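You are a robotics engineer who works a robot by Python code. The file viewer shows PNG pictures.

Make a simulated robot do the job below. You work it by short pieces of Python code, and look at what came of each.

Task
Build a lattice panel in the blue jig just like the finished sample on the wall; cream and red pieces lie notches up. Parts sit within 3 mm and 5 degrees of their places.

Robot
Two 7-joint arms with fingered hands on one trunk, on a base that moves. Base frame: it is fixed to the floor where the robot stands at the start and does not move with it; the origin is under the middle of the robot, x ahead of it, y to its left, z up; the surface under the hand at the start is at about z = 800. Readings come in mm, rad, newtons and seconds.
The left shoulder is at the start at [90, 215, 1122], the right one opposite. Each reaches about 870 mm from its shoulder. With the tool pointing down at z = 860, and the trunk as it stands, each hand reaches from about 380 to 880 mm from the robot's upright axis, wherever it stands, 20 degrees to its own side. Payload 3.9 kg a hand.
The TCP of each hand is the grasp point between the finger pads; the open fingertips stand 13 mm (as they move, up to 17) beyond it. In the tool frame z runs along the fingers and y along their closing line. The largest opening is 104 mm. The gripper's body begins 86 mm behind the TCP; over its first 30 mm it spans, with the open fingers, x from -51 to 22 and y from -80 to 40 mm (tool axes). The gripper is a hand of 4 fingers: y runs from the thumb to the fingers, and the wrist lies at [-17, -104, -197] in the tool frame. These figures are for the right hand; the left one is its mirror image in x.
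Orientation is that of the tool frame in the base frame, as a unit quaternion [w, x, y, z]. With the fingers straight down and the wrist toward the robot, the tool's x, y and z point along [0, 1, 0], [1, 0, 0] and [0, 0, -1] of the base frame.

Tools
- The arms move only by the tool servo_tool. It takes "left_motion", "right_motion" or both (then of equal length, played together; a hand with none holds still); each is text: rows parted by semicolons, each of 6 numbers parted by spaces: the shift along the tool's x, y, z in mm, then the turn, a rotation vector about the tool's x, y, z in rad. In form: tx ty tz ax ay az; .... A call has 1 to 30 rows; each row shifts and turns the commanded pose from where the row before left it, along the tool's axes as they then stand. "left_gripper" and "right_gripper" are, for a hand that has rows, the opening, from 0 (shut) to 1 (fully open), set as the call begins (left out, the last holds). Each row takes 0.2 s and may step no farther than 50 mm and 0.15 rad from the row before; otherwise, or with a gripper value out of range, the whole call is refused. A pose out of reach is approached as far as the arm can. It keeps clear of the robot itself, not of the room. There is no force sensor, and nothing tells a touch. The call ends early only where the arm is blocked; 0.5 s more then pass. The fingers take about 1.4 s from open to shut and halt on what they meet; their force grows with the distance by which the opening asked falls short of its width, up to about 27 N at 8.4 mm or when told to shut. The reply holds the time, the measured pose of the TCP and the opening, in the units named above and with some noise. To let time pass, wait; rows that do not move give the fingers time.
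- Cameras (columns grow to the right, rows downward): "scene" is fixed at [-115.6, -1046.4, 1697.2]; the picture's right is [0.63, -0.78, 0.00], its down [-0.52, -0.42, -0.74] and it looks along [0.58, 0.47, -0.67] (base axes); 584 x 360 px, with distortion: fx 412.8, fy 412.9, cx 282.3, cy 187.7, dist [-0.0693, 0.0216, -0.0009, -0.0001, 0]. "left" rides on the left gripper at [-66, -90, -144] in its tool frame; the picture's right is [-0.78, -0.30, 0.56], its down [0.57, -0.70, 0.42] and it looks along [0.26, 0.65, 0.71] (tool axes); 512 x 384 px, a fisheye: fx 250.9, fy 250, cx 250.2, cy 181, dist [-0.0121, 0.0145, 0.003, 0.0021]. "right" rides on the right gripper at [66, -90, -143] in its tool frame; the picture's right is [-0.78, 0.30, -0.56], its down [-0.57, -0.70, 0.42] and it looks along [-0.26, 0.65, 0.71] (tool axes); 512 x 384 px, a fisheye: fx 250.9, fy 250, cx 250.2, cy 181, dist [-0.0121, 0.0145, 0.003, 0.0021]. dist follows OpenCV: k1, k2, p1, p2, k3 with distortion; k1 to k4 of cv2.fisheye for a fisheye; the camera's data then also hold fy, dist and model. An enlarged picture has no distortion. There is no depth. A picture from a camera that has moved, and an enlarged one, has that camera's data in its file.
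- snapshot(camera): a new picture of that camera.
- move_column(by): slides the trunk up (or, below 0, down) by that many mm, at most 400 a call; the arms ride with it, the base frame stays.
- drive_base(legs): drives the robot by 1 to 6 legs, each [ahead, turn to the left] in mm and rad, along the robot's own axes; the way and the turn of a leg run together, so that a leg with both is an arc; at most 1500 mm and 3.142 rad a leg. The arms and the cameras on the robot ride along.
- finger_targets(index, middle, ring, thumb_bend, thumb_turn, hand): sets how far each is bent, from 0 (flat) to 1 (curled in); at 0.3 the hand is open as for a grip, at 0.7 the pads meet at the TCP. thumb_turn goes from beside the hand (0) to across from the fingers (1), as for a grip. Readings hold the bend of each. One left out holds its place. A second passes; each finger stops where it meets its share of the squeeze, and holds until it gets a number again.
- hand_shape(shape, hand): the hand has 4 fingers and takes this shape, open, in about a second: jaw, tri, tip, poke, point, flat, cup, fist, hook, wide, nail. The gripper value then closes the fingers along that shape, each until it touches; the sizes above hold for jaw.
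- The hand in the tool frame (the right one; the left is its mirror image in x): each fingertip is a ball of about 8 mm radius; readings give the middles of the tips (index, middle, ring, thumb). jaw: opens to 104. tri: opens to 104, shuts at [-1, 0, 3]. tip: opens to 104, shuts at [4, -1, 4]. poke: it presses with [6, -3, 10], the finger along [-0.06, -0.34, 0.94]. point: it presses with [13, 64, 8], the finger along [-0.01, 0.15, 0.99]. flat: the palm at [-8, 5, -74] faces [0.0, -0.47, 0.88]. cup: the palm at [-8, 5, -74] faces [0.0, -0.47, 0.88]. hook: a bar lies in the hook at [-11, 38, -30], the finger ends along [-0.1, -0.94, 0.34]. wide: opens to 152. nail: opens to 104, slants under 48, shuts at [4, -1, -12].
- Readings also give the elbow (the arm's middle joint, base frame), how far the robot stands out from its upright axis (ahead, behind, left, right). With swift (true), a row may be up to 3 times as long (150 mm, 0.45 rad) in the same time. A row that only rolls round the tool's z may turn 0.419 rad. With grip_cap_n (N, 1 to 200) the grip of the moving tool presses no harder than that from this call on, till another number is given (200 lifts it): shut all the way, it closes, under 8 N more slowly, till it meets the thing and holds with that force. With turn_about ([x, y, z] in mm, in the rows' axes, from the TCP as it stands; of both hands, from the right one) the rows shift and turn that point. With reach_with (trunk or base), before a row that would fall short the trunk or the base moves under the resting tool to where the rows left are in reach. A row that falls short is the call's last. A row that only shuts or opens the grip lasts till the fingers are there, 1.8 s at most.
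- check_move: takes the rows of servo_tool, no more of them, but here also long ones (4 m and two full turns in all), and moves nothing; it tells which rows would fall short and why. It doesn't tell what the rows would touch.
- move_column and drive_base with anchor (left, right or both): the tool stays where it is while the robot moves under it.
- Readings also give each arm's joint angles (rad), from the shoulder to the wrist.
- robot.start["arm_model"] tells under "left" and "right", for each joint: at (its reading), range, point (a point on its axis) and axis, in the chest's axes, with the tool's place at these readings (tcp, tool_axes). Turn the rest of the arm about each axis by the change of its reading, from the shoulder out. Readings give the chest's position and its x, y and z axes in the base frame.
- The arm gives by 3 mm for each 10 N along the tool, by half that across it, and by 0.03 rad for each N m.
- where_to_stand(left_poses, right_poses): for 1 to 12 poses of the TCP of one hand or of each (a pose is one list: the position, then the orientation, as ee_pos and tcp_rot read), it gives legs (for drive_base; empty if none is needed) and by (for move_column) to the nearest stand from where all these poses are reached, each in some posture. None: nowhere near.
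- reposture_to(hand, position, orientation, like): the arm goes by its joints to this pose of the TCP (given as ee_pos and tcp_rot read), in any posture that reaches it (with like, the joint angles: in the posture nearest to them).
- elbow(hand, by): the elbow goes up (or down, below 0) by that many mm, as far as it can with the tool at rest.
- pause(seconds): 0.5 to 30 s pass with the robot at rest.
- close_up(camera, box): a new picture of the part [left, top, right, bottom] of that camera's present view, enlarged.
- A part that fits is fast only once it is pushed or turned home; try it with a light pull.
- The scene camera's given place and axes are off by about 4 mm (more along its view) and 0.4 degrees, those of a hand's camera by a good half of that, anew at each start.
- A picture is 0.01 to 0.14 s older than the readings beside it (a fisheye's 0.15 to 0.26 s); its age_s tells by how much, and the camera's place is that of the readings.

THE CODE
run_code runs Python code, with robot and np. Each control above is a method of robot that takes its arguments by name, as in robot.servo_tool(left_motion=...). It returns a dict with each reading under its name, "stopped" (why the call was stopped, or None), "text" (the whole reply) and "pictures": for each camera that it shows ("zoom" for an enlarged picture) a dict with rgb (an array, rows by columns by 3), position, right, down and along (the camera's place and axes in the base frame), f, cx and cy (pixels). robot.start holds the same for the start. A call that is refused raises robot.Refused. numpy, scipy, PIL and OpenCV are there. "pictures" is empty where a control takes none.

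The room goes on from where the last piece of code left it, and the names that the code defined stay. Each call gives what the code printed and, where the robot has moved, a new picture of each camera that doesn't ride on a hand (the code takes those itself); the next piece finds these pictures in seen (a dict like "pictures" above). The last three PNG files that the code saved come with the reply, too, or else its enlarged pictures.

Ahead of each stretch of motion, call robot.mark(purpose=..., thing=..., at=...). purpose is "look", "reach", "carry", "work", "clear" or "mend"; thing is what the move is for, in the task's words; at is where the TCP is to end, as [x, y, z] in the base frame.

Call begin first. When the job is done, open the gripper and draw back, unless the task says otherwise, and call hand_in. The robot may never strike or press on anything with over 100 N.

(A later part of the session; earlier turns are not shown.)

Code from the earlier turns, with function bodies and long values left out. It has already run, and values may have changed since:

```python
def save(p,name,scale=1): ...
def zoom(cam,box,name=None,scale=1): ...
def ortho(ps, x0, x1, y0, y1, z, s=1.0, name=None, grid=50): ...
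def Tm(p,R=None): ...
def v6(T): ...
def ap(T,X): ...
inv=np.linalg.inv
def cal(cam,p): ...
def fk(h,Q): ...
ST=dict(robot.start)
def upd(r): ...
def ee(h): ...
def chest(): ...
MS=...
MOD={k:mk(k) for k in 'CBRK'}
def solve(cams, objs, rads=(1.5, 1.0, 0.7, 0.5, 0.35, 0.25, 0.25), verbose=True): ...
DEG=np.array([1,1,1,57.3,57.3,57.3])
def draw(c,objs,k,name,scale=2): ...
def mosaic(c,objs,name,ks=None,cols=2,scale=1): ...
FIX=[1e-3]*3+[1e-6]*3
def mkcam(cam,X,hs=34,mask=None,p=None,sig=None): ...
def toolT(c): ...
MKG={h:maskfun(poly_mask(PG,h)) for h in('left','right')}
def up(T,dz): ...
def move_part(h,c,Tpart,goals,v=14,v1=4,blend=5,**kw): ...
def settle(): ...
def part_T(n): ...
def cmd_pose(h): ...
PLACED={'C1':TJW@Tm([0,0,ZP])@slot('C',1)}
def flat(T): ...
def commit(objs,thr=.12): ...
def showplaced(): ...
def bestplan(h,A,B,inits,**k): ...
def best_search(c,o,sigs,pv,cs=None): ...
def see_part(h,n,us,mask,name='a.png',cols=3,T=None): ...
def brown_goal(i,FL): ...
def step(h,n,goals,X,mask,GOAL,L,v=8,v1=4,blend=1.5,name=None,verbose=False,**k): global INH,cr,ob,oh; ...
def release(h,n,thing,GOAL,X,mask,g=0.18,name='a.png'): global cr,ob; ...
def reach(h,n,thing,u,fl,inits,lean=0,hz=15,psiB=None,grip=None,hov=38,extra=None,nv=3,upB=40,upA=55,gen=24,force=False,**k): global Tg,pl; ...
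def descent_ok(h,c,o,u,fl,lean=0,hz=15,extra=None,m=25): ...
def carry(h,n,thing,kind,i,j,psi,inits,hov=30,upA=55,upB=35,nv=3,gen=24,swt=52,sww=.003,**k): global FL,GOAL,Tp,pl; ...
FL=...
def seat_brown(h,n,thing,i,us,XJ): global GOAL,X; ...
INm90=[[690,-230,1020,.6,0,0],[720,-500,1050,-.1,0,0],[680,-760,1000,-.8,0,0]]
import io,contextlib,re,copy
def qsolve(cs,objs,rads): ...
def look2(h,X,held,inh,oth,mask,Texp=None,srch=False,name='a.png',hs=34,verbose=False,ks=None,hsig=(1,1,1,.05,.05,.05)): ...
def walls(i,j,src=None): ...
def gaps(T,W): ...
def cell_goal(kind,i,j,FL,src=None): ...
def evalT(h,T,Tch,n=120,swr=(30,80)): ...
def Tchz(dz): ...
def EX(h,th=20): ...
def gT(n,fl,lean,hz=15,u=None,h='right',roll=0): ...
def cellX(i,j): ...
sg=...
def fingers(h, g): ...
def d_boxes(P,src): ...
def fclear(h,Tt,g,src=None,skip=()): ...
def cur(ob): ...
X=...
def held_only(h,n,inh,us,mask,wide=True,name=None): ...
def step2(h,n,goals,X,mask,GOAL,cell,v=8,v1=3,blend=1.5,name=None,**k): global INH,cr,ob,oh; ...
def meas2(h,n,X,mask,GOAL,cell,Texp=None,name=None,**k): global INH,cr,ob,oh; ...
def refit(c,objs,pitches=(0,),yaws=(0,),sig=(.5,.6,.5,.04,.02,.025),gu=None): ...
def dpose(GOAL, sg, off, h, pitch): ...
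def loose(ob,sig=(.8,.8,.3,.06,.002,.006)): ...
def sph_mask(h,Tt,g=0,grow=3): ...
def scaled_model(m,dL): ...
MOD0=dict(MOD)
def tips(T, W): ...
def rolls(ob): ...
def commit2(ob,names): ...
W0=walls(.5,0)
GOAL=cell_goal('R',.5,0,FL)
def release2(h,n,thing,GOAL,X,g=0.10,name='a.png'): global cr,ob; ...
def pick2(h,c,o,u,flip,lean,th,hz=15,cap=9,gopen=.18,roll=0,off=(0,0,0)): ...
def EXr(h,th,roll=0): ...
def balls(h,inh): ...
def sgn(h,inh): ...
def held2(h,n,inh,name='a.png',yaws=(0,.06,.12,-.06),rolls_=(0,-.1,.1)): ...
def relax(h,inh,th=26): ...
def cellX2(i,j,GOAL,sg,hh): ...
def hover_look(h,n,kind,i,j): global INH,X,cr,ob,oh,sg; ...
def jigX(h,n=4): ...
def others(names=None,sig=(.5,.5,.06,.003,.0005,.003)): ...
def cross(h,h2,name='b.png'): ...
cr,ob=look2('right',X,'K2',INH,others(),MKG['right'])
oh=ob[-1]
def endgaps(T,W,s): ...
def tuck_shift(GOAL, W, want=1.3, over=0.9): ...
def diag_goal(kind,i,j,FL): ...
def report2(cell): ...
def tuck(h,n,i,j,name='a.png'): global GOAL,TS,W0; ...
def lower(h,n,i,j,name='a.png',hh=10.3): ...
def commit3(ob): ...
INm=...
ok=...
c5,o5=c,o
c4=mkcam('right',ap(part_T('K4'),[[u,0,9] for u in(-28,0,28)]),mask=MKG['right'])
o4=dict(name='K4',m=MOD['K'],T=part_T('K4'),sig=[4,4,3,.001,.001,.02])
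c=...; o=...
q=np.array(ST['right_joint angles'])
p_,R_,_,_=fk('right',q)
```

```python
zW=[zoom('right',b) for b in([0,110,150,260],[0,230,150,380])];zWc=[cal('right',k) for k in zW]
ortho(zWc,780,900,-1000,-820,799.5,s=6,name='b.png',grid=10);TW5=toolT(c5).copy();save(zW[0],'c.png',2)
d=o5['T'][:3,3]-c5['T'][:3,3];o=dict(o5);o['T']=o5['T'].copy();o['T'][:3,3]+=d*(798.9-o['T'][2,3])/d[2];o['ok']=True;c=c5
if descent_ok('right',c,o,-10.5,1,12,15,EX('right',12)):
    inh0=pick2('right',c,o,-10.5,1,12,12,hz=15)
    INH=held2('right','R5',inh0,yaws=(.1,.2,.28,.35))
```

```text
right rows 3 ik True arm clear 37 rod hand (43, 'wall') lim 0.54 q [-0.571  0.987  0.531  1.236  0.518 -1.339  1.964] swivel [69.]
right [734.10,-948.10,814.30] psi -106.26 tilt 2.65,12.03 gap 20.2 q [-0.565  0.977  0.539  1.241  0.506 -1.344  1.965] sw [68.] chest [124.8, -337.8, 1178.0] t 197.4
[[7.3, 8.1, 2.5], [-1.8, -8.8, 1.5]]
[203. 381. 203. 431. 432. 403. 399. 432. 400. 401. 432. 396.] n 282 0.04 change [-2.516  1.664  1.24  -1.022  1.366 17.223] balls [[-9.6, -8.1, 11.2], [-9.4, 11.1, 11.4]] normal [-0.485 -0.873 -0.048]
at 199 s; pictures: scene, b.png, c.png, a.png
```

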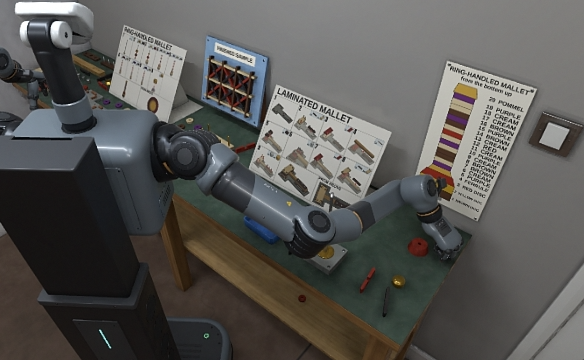

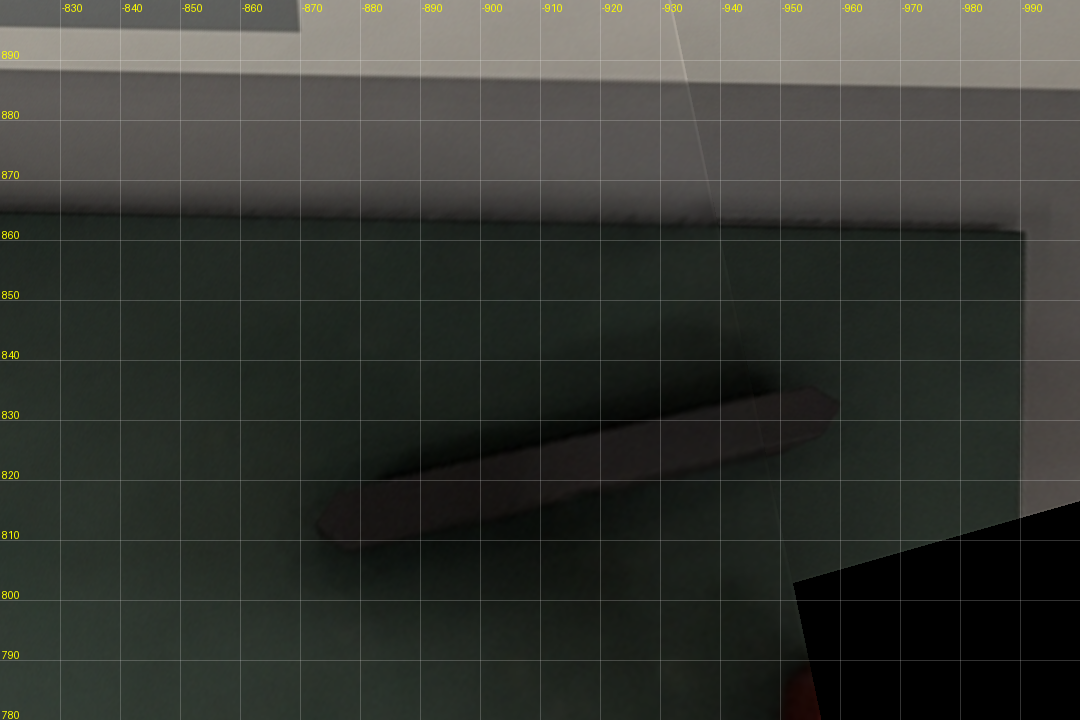

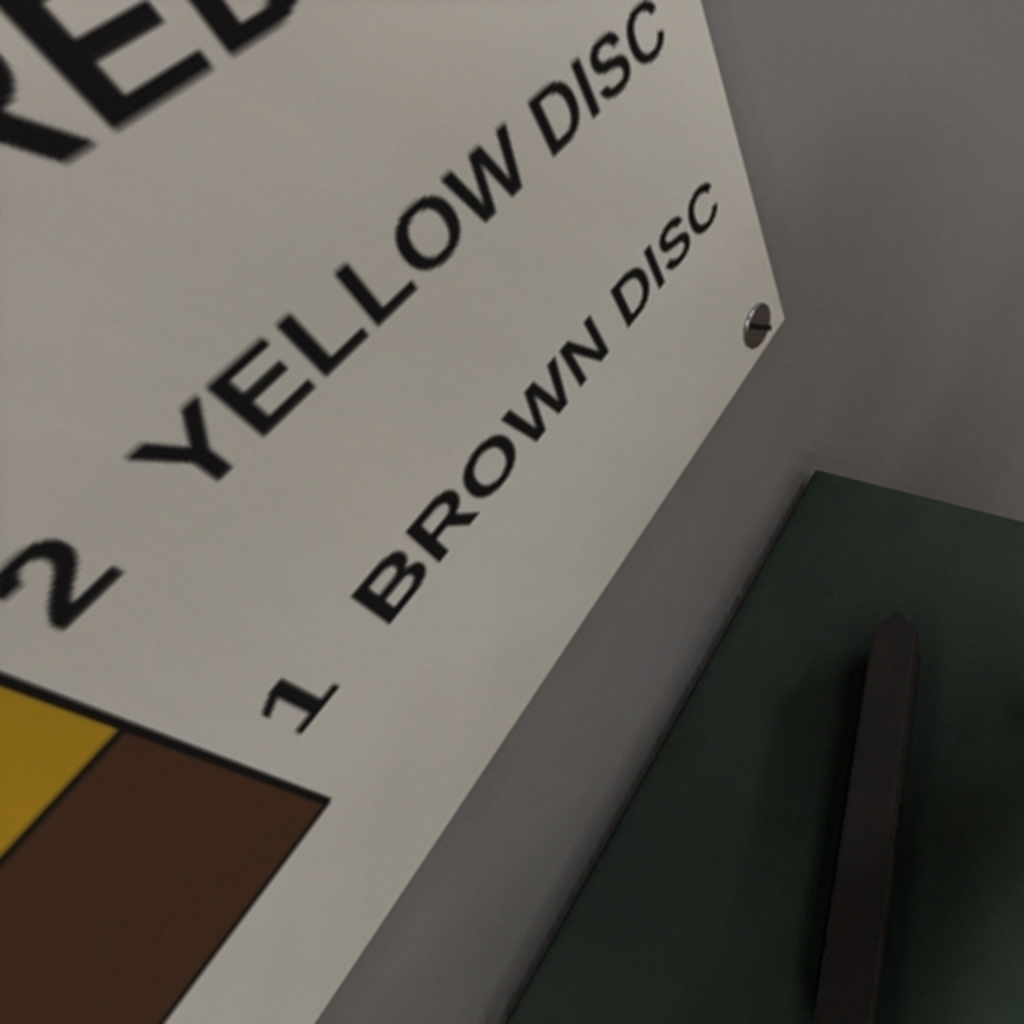

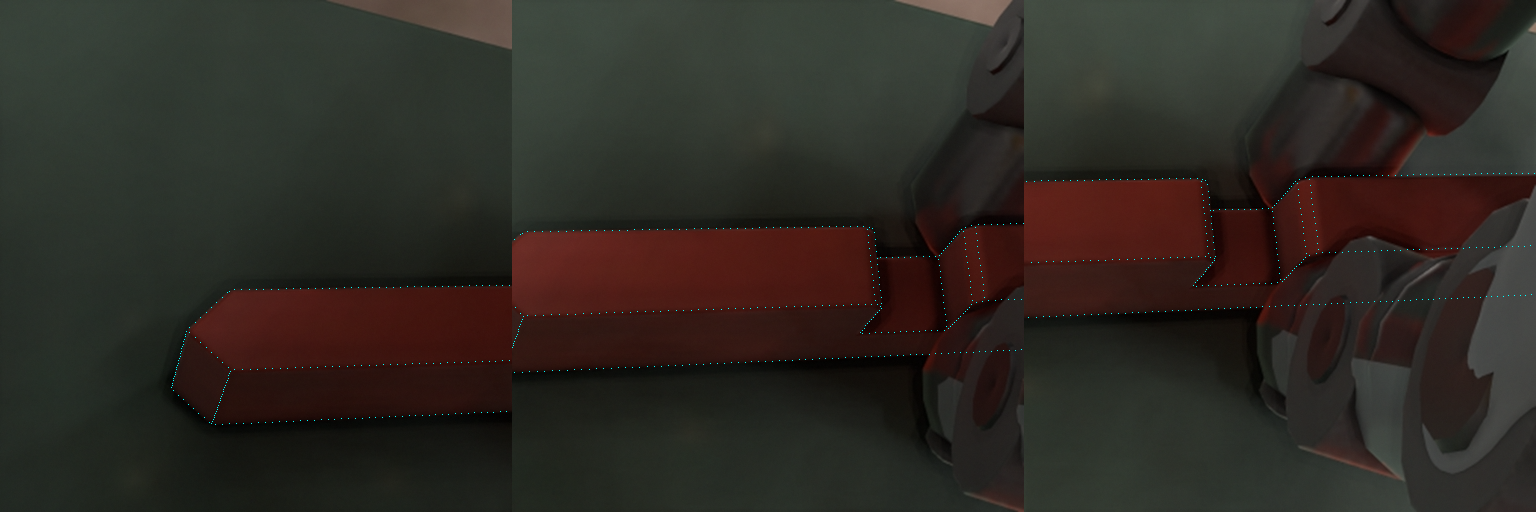

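```python
INH=relax('right',INH)
OUTm=[[[691,-730,1035,-1.1,.22,-.09],[705,-450,1040,0,.25,.2],[670,-203,1000,.6,.03,.2]],[[680,-760,1010,-1.1,.15,0],[700,-480,1040,-.3,.2,0],[660,-200,990,.2,.1,0]]]
ok=carry('right','R5','second red diagonal','R',.5,-1,20,OUTm,hov=32,upA=40,swt=58,sww=.002)
if ok:hover_look('right','R5','R',.5,-1)
```

```text
[585.60,1.61,826.41] psi 17.96 tilt 3.22,12.85
[np.float64(21.4), np.float64(21.1)]
cost 21.1 rows 29 arm 35 hand 38 clut 16 self 202 held 32 lim 0.24(j4) err 0.028 sw 62 zmax 1011 tilt 23 [ 0.785  0.613 -1.176  1.822  0.337 -1.374  1.768] [[676.68, -801.55, 993.6, -1.22, 0.27, -0.07], [691.9, -440.14, 1022.4, -0.08, 0.5, 0.32], [667.93, -183.87, 982.53, 0.67, 0.13, 0.28]]
right [586.50,2.80,858.40] psi 17.87 tilt 2.99,12.89 gap 7.1 q [ 0.785  0.607 -1.1    1.873  0.36  -1.456  1.717] sw [59.] chest [124.8, -336.6, 1176.5] t 205.2
predicted q [ 0.815  0.631 -1.135  1.879  0.386 -1.437  1.75 ] sw [62.]
[[7.3, 8.1, 2.5], [-11.4, -2.3, -57.5], [-29.8, -4.7, -64.3], [-1.2, -8.9, 2.7]]
[487. 487. 487. 487. 487. 487. 487. 487. 487.] n 271 0.023 change [ 0.371 -0.256 -0.38   1.588  0.681 -0.287] balls [[-9.6, -7.6, 11.8], [-9.6, 11.4, 10.2]] normal [-0.427 -0.901 -0.074]
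J n1003 0.059; C1 n412 0.039; C2 n708 0.044; C3 n336 0.023; B1 n469 0.042; B2 n103 0.016; B3 n163 0.037; R4 n99 0.050; K2 n86 0.022; R5 n366 0.030;
in hand change [-0.03  -0.007 -0.008  0.042  0.074  0.042] sd [0.039 0.037 0.09  0.094 0.109 0.054]
tool vs expected [ 0.76   0.441 -0.468 -0.125 -0.023 -0.006]
vs slot [ 0.687 -0.997 32.2    1.53   0.829 -0.266] {'C1': -0.1, 'C2': -0.1, 'C3': 0.4, 'B1': -0.3, 'B2': -0.1, 'B3': -0.5, 'R4': 0.1, 'K2': -0.2}
at 206 s; pictures: scene, a.png
```

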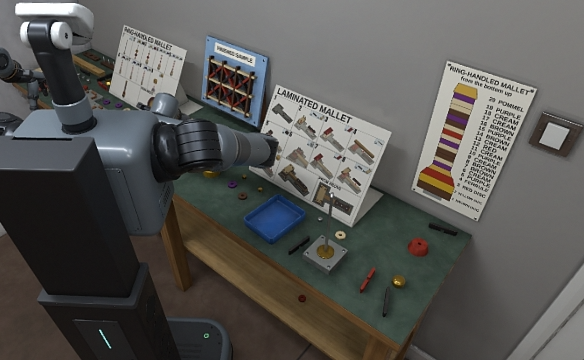

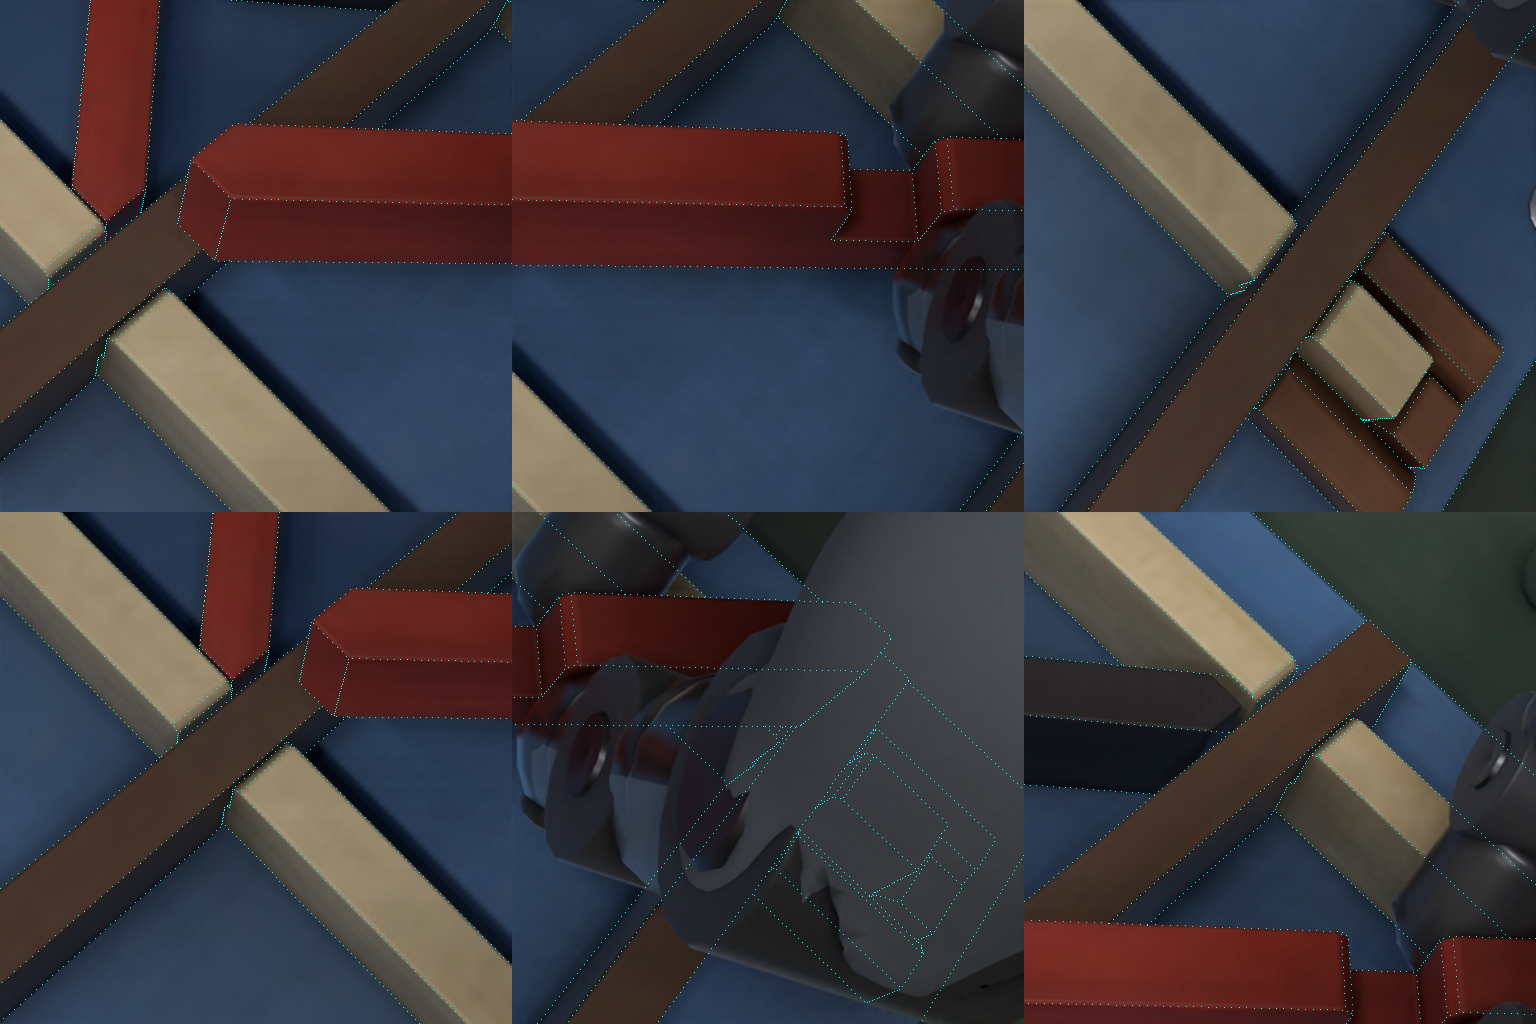

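```python
tuck('right','R5',.5,-1)
```

```text
cell goal shift [0.04 0.4  0.  ] {'C1': np.float64(0.83), 'C2': np.float64(0.83), 'B1': np.float64(0.3), 'B3': np.float64(0.32)}
cell goal shift [0.04 0.4  0.  ] {'C1': np.float64(0.83), 'C2': np.float64(0.83), 'B1': np.float64(0.3), 'B3': np.float64(0.32)}
cell goal shift [0.04 0.4  0.  ] {'C1': np.float64(0.83), 'C2': np.float64(0.83), 'B1': np.float64(0.3), 'B3': np.float64(0.32)}
[[({'C2': 2.29, 'B1': 1.77}, 14.0), ({'C1': -0.59, 'B3': -1.09}, 22.0)], [({'C2': 0.19, 'B1': -0.61}, 13.9), ({'C1': 1.49, 'B3': 1.29}, 21.7)]]
right [583.70,1.00,844.80] psi 18.10 tilt -0.24,9.24 gap 7.1 q [ 0.794  0.581 -1.161  1.843  0.286 -1.484  1.726] sw [60.] chest [124.7, -336.5, 1176.4] t 207.1
J n888 0.062; C1 n391 0.050; C2 n655 0.038; C3 n301 0.021; B1 n504 0.060; B2 n104 0.019; B3 n157 0.071; R4 n85 0.031; K2 n89 0.029; R5 n304 0.026;
in hand change [ 0.321 -0.246  0.131  0.303 -0.065 -1.701] sd [0.038 0.039 0.094 0.102 0.117 0.059]
tool vs expected [-1.271 -0.056  0.052  0.078  0.147  0.059]
[502. 502. 503. 502. 507.] n 193 0.019 vs prior [ 0.331 -0.213  0.222  0.295 -0.067 -1.686] tips [[7.3, 8.1, 2.5], [0.1, -9.0, 2.0]]
J n887 0.062; C1 n391 0.048; C2 n655 0.035; C3 n301 0.022; B1 n504 0.059; B2 n105 0.020; B3 n157 0.066; R4 n85 0.033; K2 n90 0.024; R5 n304 0.026;
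in hand change [-0.006 -0.022 -0.055 -0.013  0.019 -0.021] sd [0.038 0.04  0.095 0.102 0.117 0.059]
part vs goal [ 0.24   0.139 17.903  0.216  5.378 -1.761] gaps {'C1': 1.99, 'C2': 1.4, 'B1': -0.24, 'B3': 0.01}
[({'C2': 1.23, 'B1': -0.73}, 14.0), ({'C1': 1.96, 'B3': -0.36}, 21.4)]  []
at 208 s; pictures: scene, a.png
```

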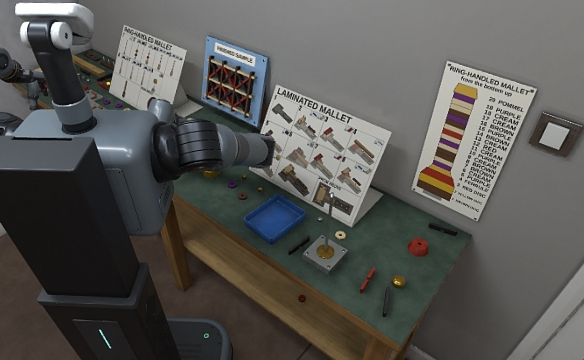

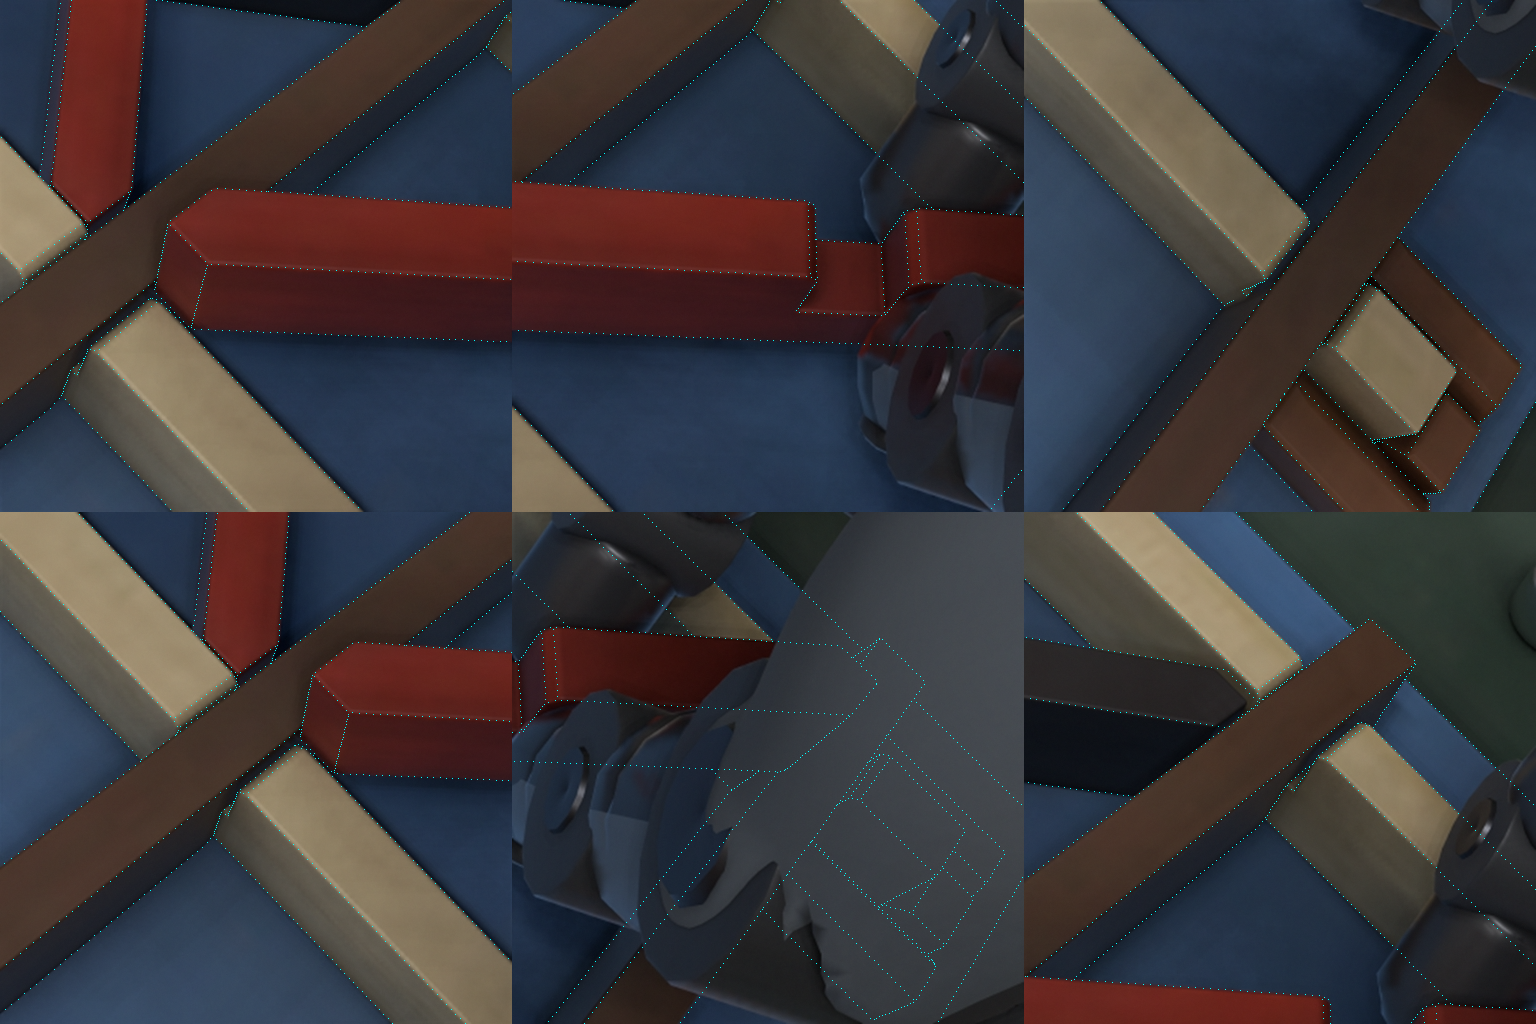

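```python
def fargap(i,j):
    W=walls(i,j,cur(ob));g=endgaps(oh['T'],W,sg);return np.sort(g)[:2]
def retuck(h,n,i,j,name='a.png',want=1.25):
    global GOAL,TS,W0
    for o_ in ob:
        if o_['name'] in [w[0] for w in walls(i,j)] and o_['n']>100 and abs(rolls([o_]).get(o_['name'],0))<.7 and o_['med']<.075:PLACED[o_['name']]=flat(o_['T'])
    W0=walls(i,j);GOAL=diag_goal(n[0],i,j,FL);G=cell_goal(n[0],i,j,FL);TS=tuck_shift(G,W0,want)@G
    P_=dpose(TS,sg,.1,17.7,5.2);print(tips(P_,W0));g=step2(h,n,[P_],X,MKG[h],GOAL,(i,j),v=1.5,v1=1.2,blend=.5,name=name);report2((i,j));print('far gaps',fargap(i,j).round(2))
_cg=cell_goal
def cell_goal(*a,**k):
    with contextlib.redirect_stdout(io.StringIO()):return _cg(*a,**k)
retuck('right','R5',.5,-1)
if fargap(.5,-1).min()>.75:lower('right','R5',.5,-1,hh=10)
```

```text
[({'C2': 0.12, 'B1': -0.29}, 13.9), ({'C1': 1.55, 'B3': 1.29}, 21.1)]
right [584.10,3.10,844.80] psi 19.83 tilt -0.22,9.26 gap 7.1 q [ 0.796  0.59  -1.161  1.847  0.293 -1.459  1.702] sw [60.] chest [124.8, -336.6, 1176.4] t 208.2
J n895 0.049; C1 n378 0.047; C2 n645 0.062; C3 n297 0.026; B1 n494 0.054; B2 n104 0.028; B3 n158 0.053; R4 n89 0.030; K2 n87 0.017; R5 n286 0.028;
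in hand change [-0.005 -0.144  0.019  0.019 -0.154 -0.623] sd [0.041 0.042 0.096 0.112 0.13  0.077]
tool vs expected [ 0.365 -0.175  0.233  0.175 -0.206 -0.028]
part vs goal [ 1.325 -0.133 17.511  0.225  5.168 -0.558] gaps {'C1': 1.89, 'C2': 0.36, 'B1': -0.22, 'B3': 1.44}
[({'C2': 0.13, 'B1': -0.91}, 13.8), ({'C1': 2.01, 'B3': 1.38}, 20.9)]  []
far gaps [1.44 1.89]
right [585.30,-0.20,835.70] psi 20.64 tilt 1.62,14.25 gap 7.1 q [ 0.75   0.634 -1.141  1.864  0.3   -1.347  1.723] sw [61.] chest [124.7, -336.5, 1176.1] t 209.8
J n942 0.074; C1 n373 0.036; C2 n652 0.044; C3 n323 0.019; B1 n503 0.038; B2 n99 0.024; B3 n164 0.052; R4 n66 0.068; K2 n89 0.017; R5 n240 0.028;
in hand change [-0.008 -0.154 -0.299  0.038  0.09   0.067] sd [0.05  0.044 0.102 0.117 0.154 0.085]
tool vs expected [ 0.188  0.028  0.427 -0.147  0.065 -0.067]
part vs goal [ 0.25  -0.316  9.342 -0.134  0.093  0.094] gaps {'C1': 0.65, 'C2': 0.85, 'B1': 0.87, 'B3': 0.83}
[({'C2': 0.81, 'B1': 0.12}, 9.3), ({'C1': 0.74, 'B3': 0.93}, 9.4)]  []
finger room [(3, -1.0, [-0.3, -2.9, 4.1, 2.1]), (5, 0.8, [0.2, -0.9, 5.3, 3.1]), (7, 2.7, [1.1, 1.0, 5.3, 4.3]), (9, 4.6, [2.3, 3.0, 5.4, 5.7])]
at 210 s; pictures: scene, a.png
```

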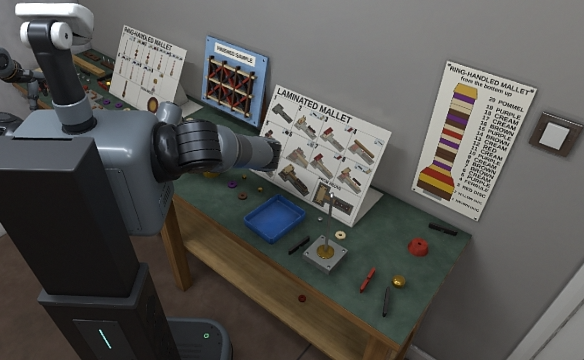

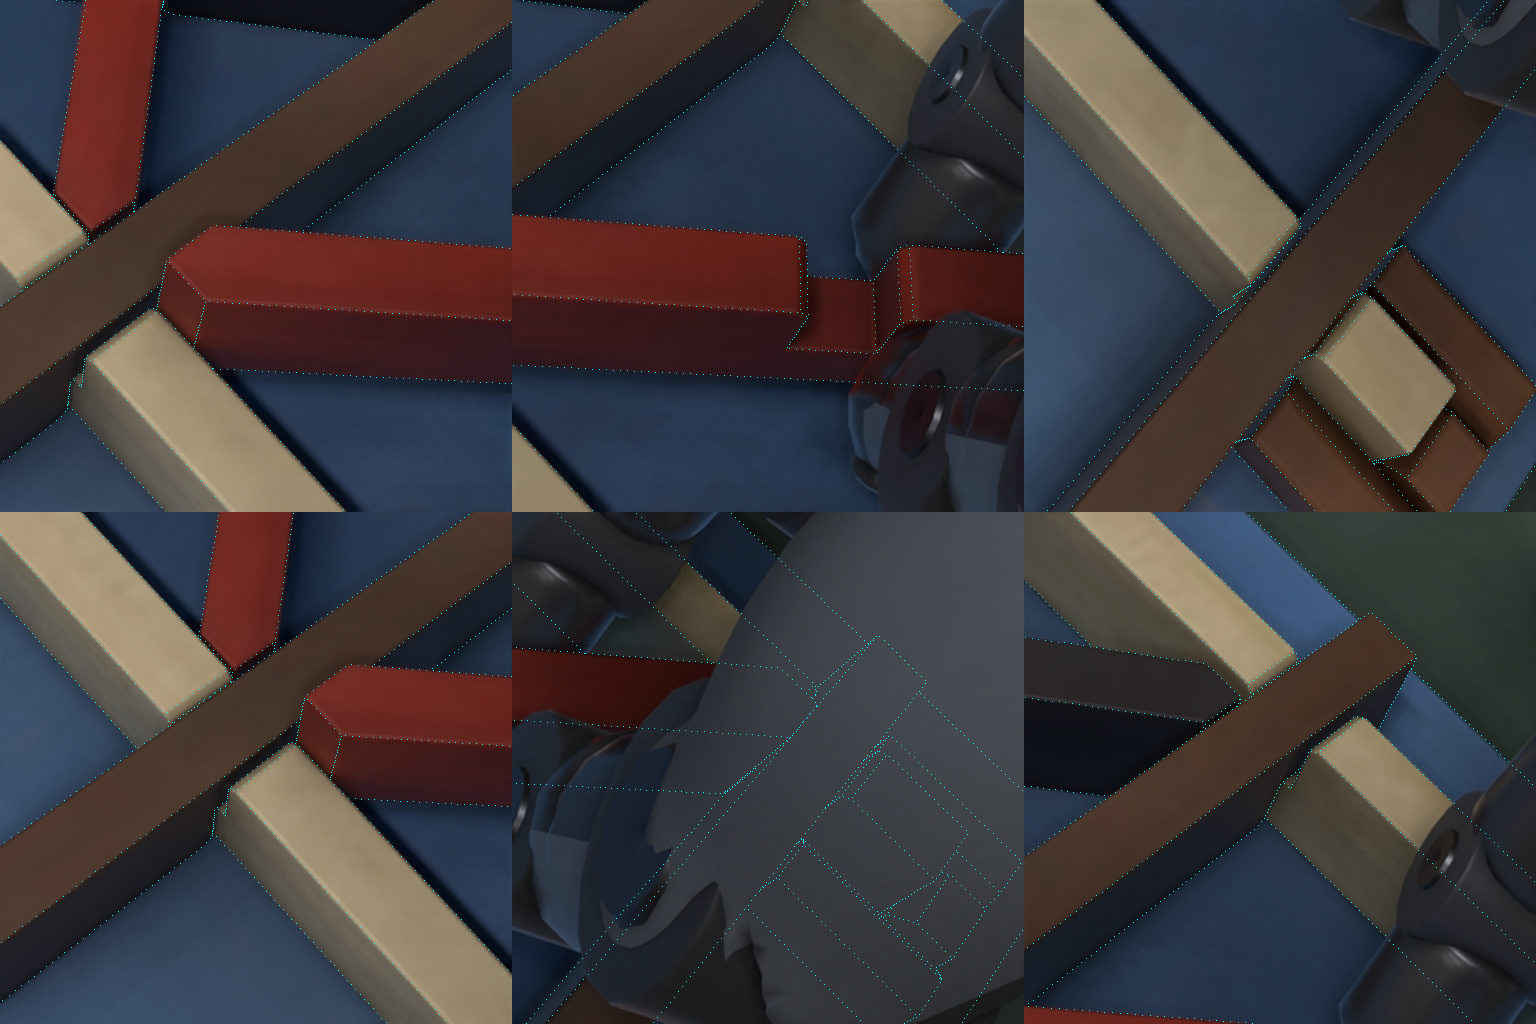

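```python
def finish(h,n,thing,i,j,g=.11):
    global GOAL,INH
    for o_ in ob:
        if o_['name'] in PLACED and o_['n']>100 and abs(rolls([o_]).get(o_['name'],0))<.7 and o_['med']<.075 and (o_['name'] in [w[0] for w in walls(i,j)] or np.linalg.norm(o_['T'][:2,3]-GOAL[:2,3])<6):PLACED[o_['name']]=flat(o_['T'])
    GOAL=diag_goal(n[0],i,j,FL);inh=inv(toolT(cr))@oh['T'];hs=np.arange(2,7.6,.5)
    ok=[hh for hh in hs if fclear(h,up(GOAL,hh)@inv(inh),3.5)[:5].min()>0 and fclear(h,up(GOAL,hh)@inv(inh),2).min()>-.5];hh=ok[0] if ok else 7.5;print('release height',hh)
    z0=ap(inv(GOAL),oh['T'][:3,3])[2]
    INH,Texp=move_part(h,cr,oh['T'],[dpose(GOAL,sg,0,min(9.2,z0-.4),0),dpose(GOAL,sg,0,hh,0)],v=2.5,v1=1.5,blend=.4)
    release2(h,n,thing,GOAL,X,g=g);d=v6(inv(GOAL)@ob[-1]['T']);good=abs(d[2])<1.2 and ob[-1]['med']<.07 and abs(d[4])<.02
    if good:commit3(ob)
    return good
print(finish('right','R5','second red diagonal',.5,-1))
```

```text
release height 6.0
right [586.10,1.20,832.50] psi 20.47 tilt 1.48,14.22 gap 7.1 q [ 0.745  0.632 -1.147  1.859  0.293 -1.342  1.724] sw [61.] chest [124.8, -336.6, 1176.1] t 211.0
[[8.2, 11.4, 3.7], [-1.3, -11.2, 1.5]]
J n923 0.059; C1 n370 0.039; C2 n624 0.041; C3 n318 0.021; B1 n493 0.038; B2 n100 0.020; B3 n163 0.044; R4 n64 0.053; K2 n70 0.022; R5 n122 0.079;
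R5 vs goal [ 0.974 -0.657  1.064 -3.064 -2.785  1.119] {'C1': -0.1, 'C2': -0.0, 'C3': 0.4, 'B1': -0.3, 'B2': -0.1, 'B3': -0.1, 'R4': 0.2, 'K2': -0.3, 'R5': -3.1}
False
at 212 s; pictures: scene, a.png
```

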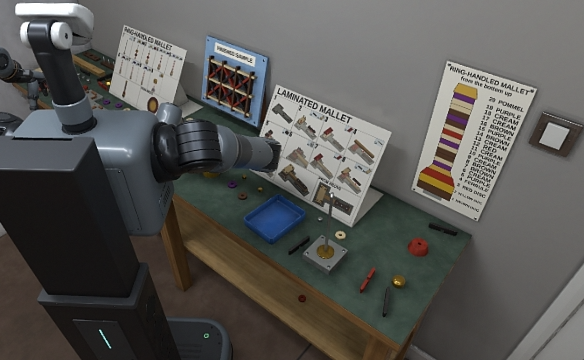

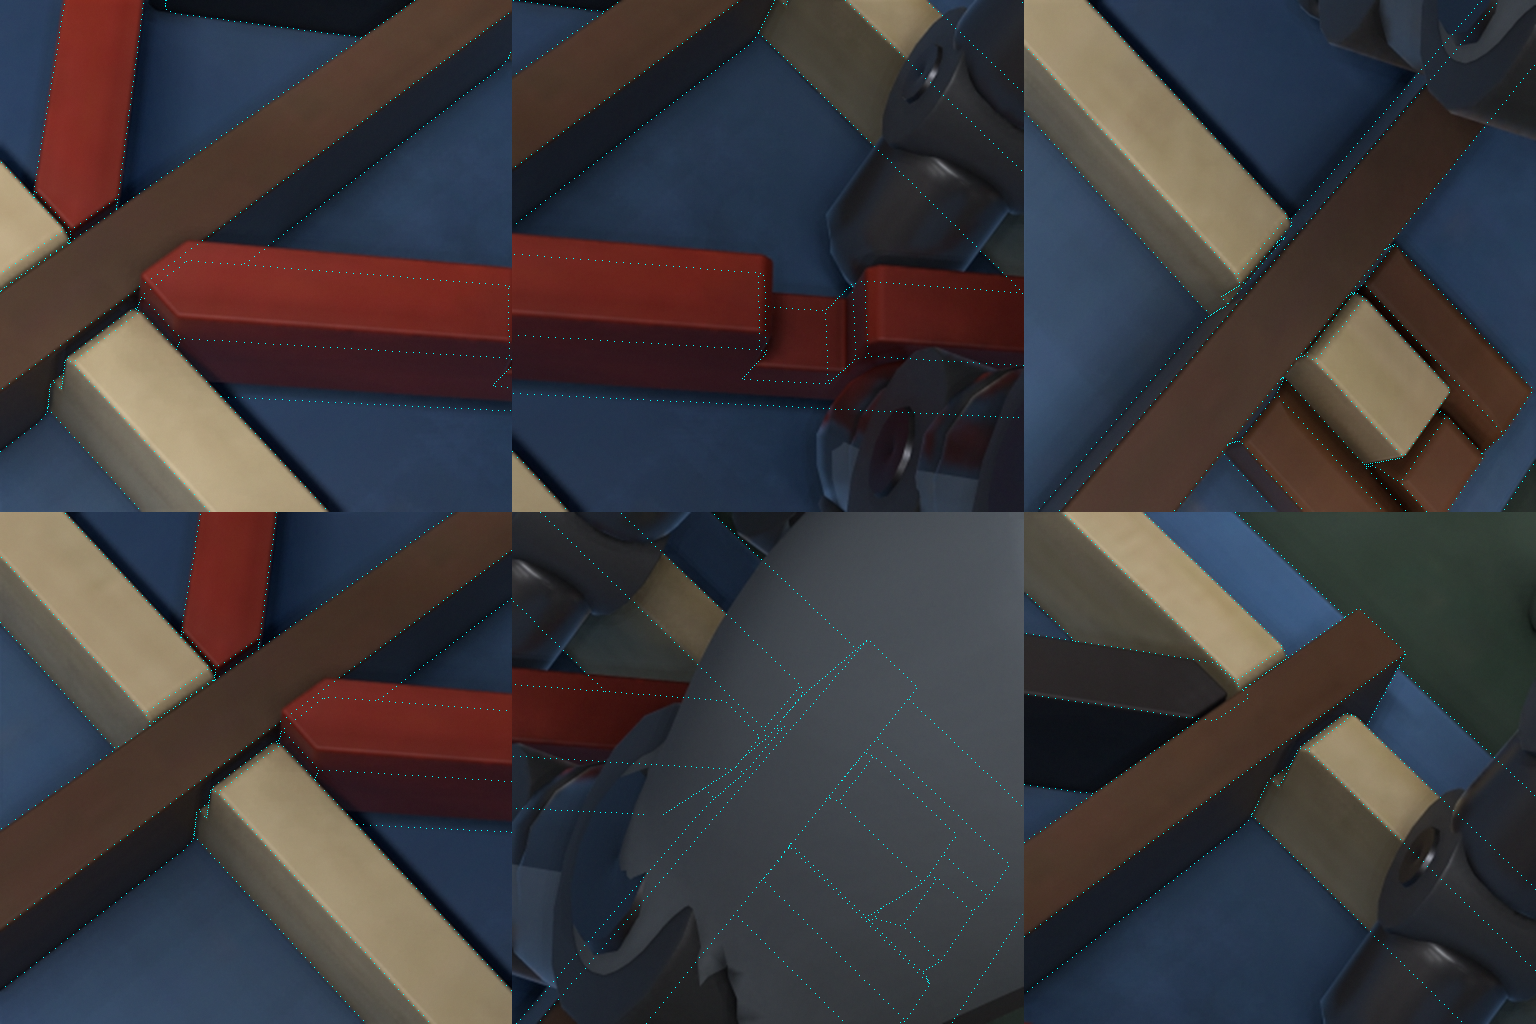

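```python
def seated(h,n,name='a.png'):
    global cr,ob
    PLACED[n]=GOAL.copy();oo=others();oo[-1]['sig']=[1.5,1.5,2,.1,.04,.03]
    cr,ob=look2(h,X,None,None,oo,MKG[h],name=name);d=v6(inv(GOAL)@ob[-1]['T']);print(n,'vs goal',d*DEG,rolls(ob),np.array(ST[h+'_fingertips'])[[0,3]].tolist())
    good=abs(d[2])<1.2 and ob[-1]['med']<.07 and abs(d[4])<.025 and ob[-1]['n']>120
    if good:commit3(ob)
    return good
settle();print(seated('right','R5'),ST['right_finger_gap'])
```

```text
J n923 0.070; C1 n371 0.039; C2 n625 0.042; C3 n322 0.018; B1 n500 0.038; B2 n100 0.022; B3 n162 0.050; R4 n64 0.054; K2 n72 0.023; R5 n197 0.039;
R5 vs goal [-1.242  0.4    4.311  0.724  7.309 -0.64 ] {'C1': -0.1, 'C2': 0.0, 'C3': 0.4, 'B1': -0.2, 'B2': -0.1, 'B3': -0.1, 'R4': 0.1, 'K2': -0.2, 'R5': 0.7} [[8.2, 11.4, 3.7], [-1.3, -11.2, 1.5]]
False 9.6
at 212 s; pictures: scene, a.png
```

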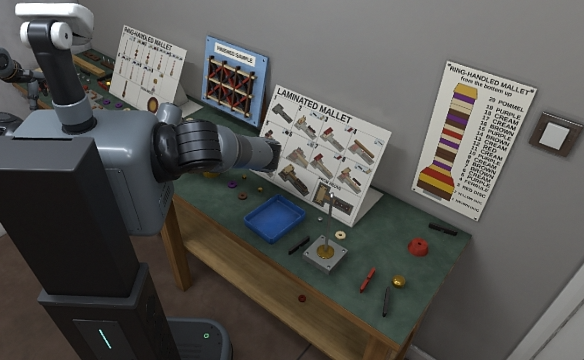

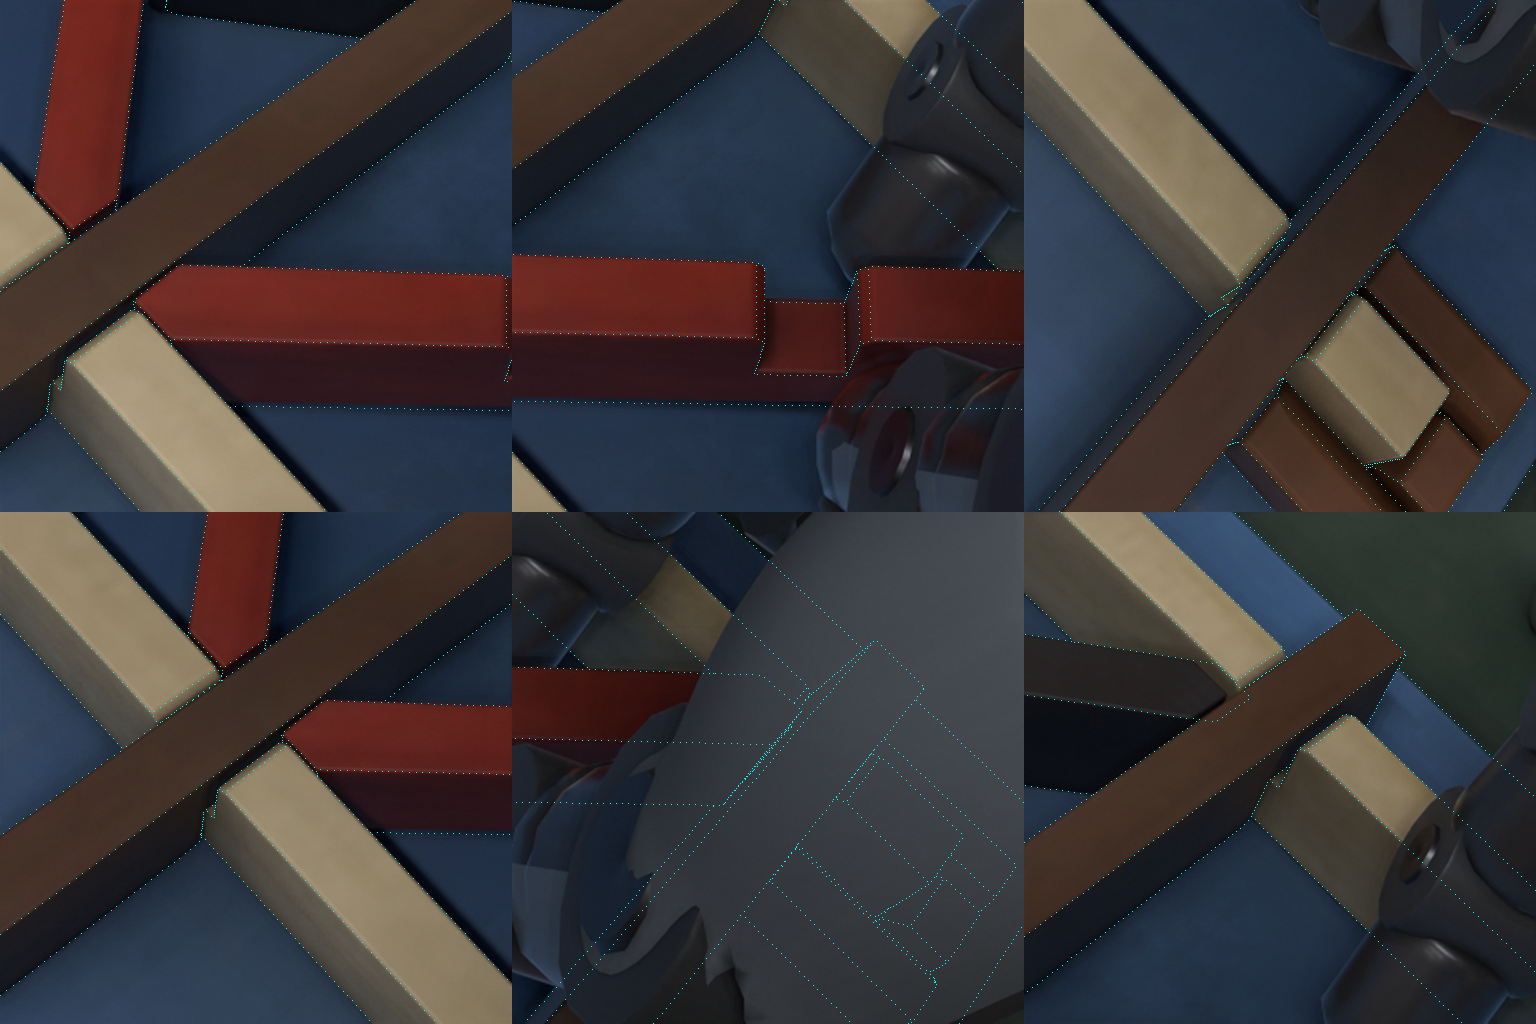

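```python
upd(robot.servo_tool(right_motion='0 0 0 0 0 0',right_gripper=0.145));print(seated('right','R5'),ST['right_finger_gap'])
```

```text
J n921 0.062; C1 n358 0.038; C2 n625 0.039; C3 n323 0.020; B1 n497 0.036; B2 n100 0.027; B3 n163 0.046; R4 n64 0.075; K2 n73 0.027; R5 n189 0.015;
R5 vs goal [-0.718 -0.507 -1.591  0.272 -0.016 -0.234] {'C1': -0.2, 'C2': -0.0, 'C3': 0.4, 'B1': -0.2, 'B2': -0.2, 'B3': -0.0, 'R4': -0.0, 'K2': -0.3, 'R5': 0.3} [[8.6, 13.7, 4.2], [0.1, -15.9, 2.0]]
False 14.6
at 213 s; pictures: scene, a.png
```

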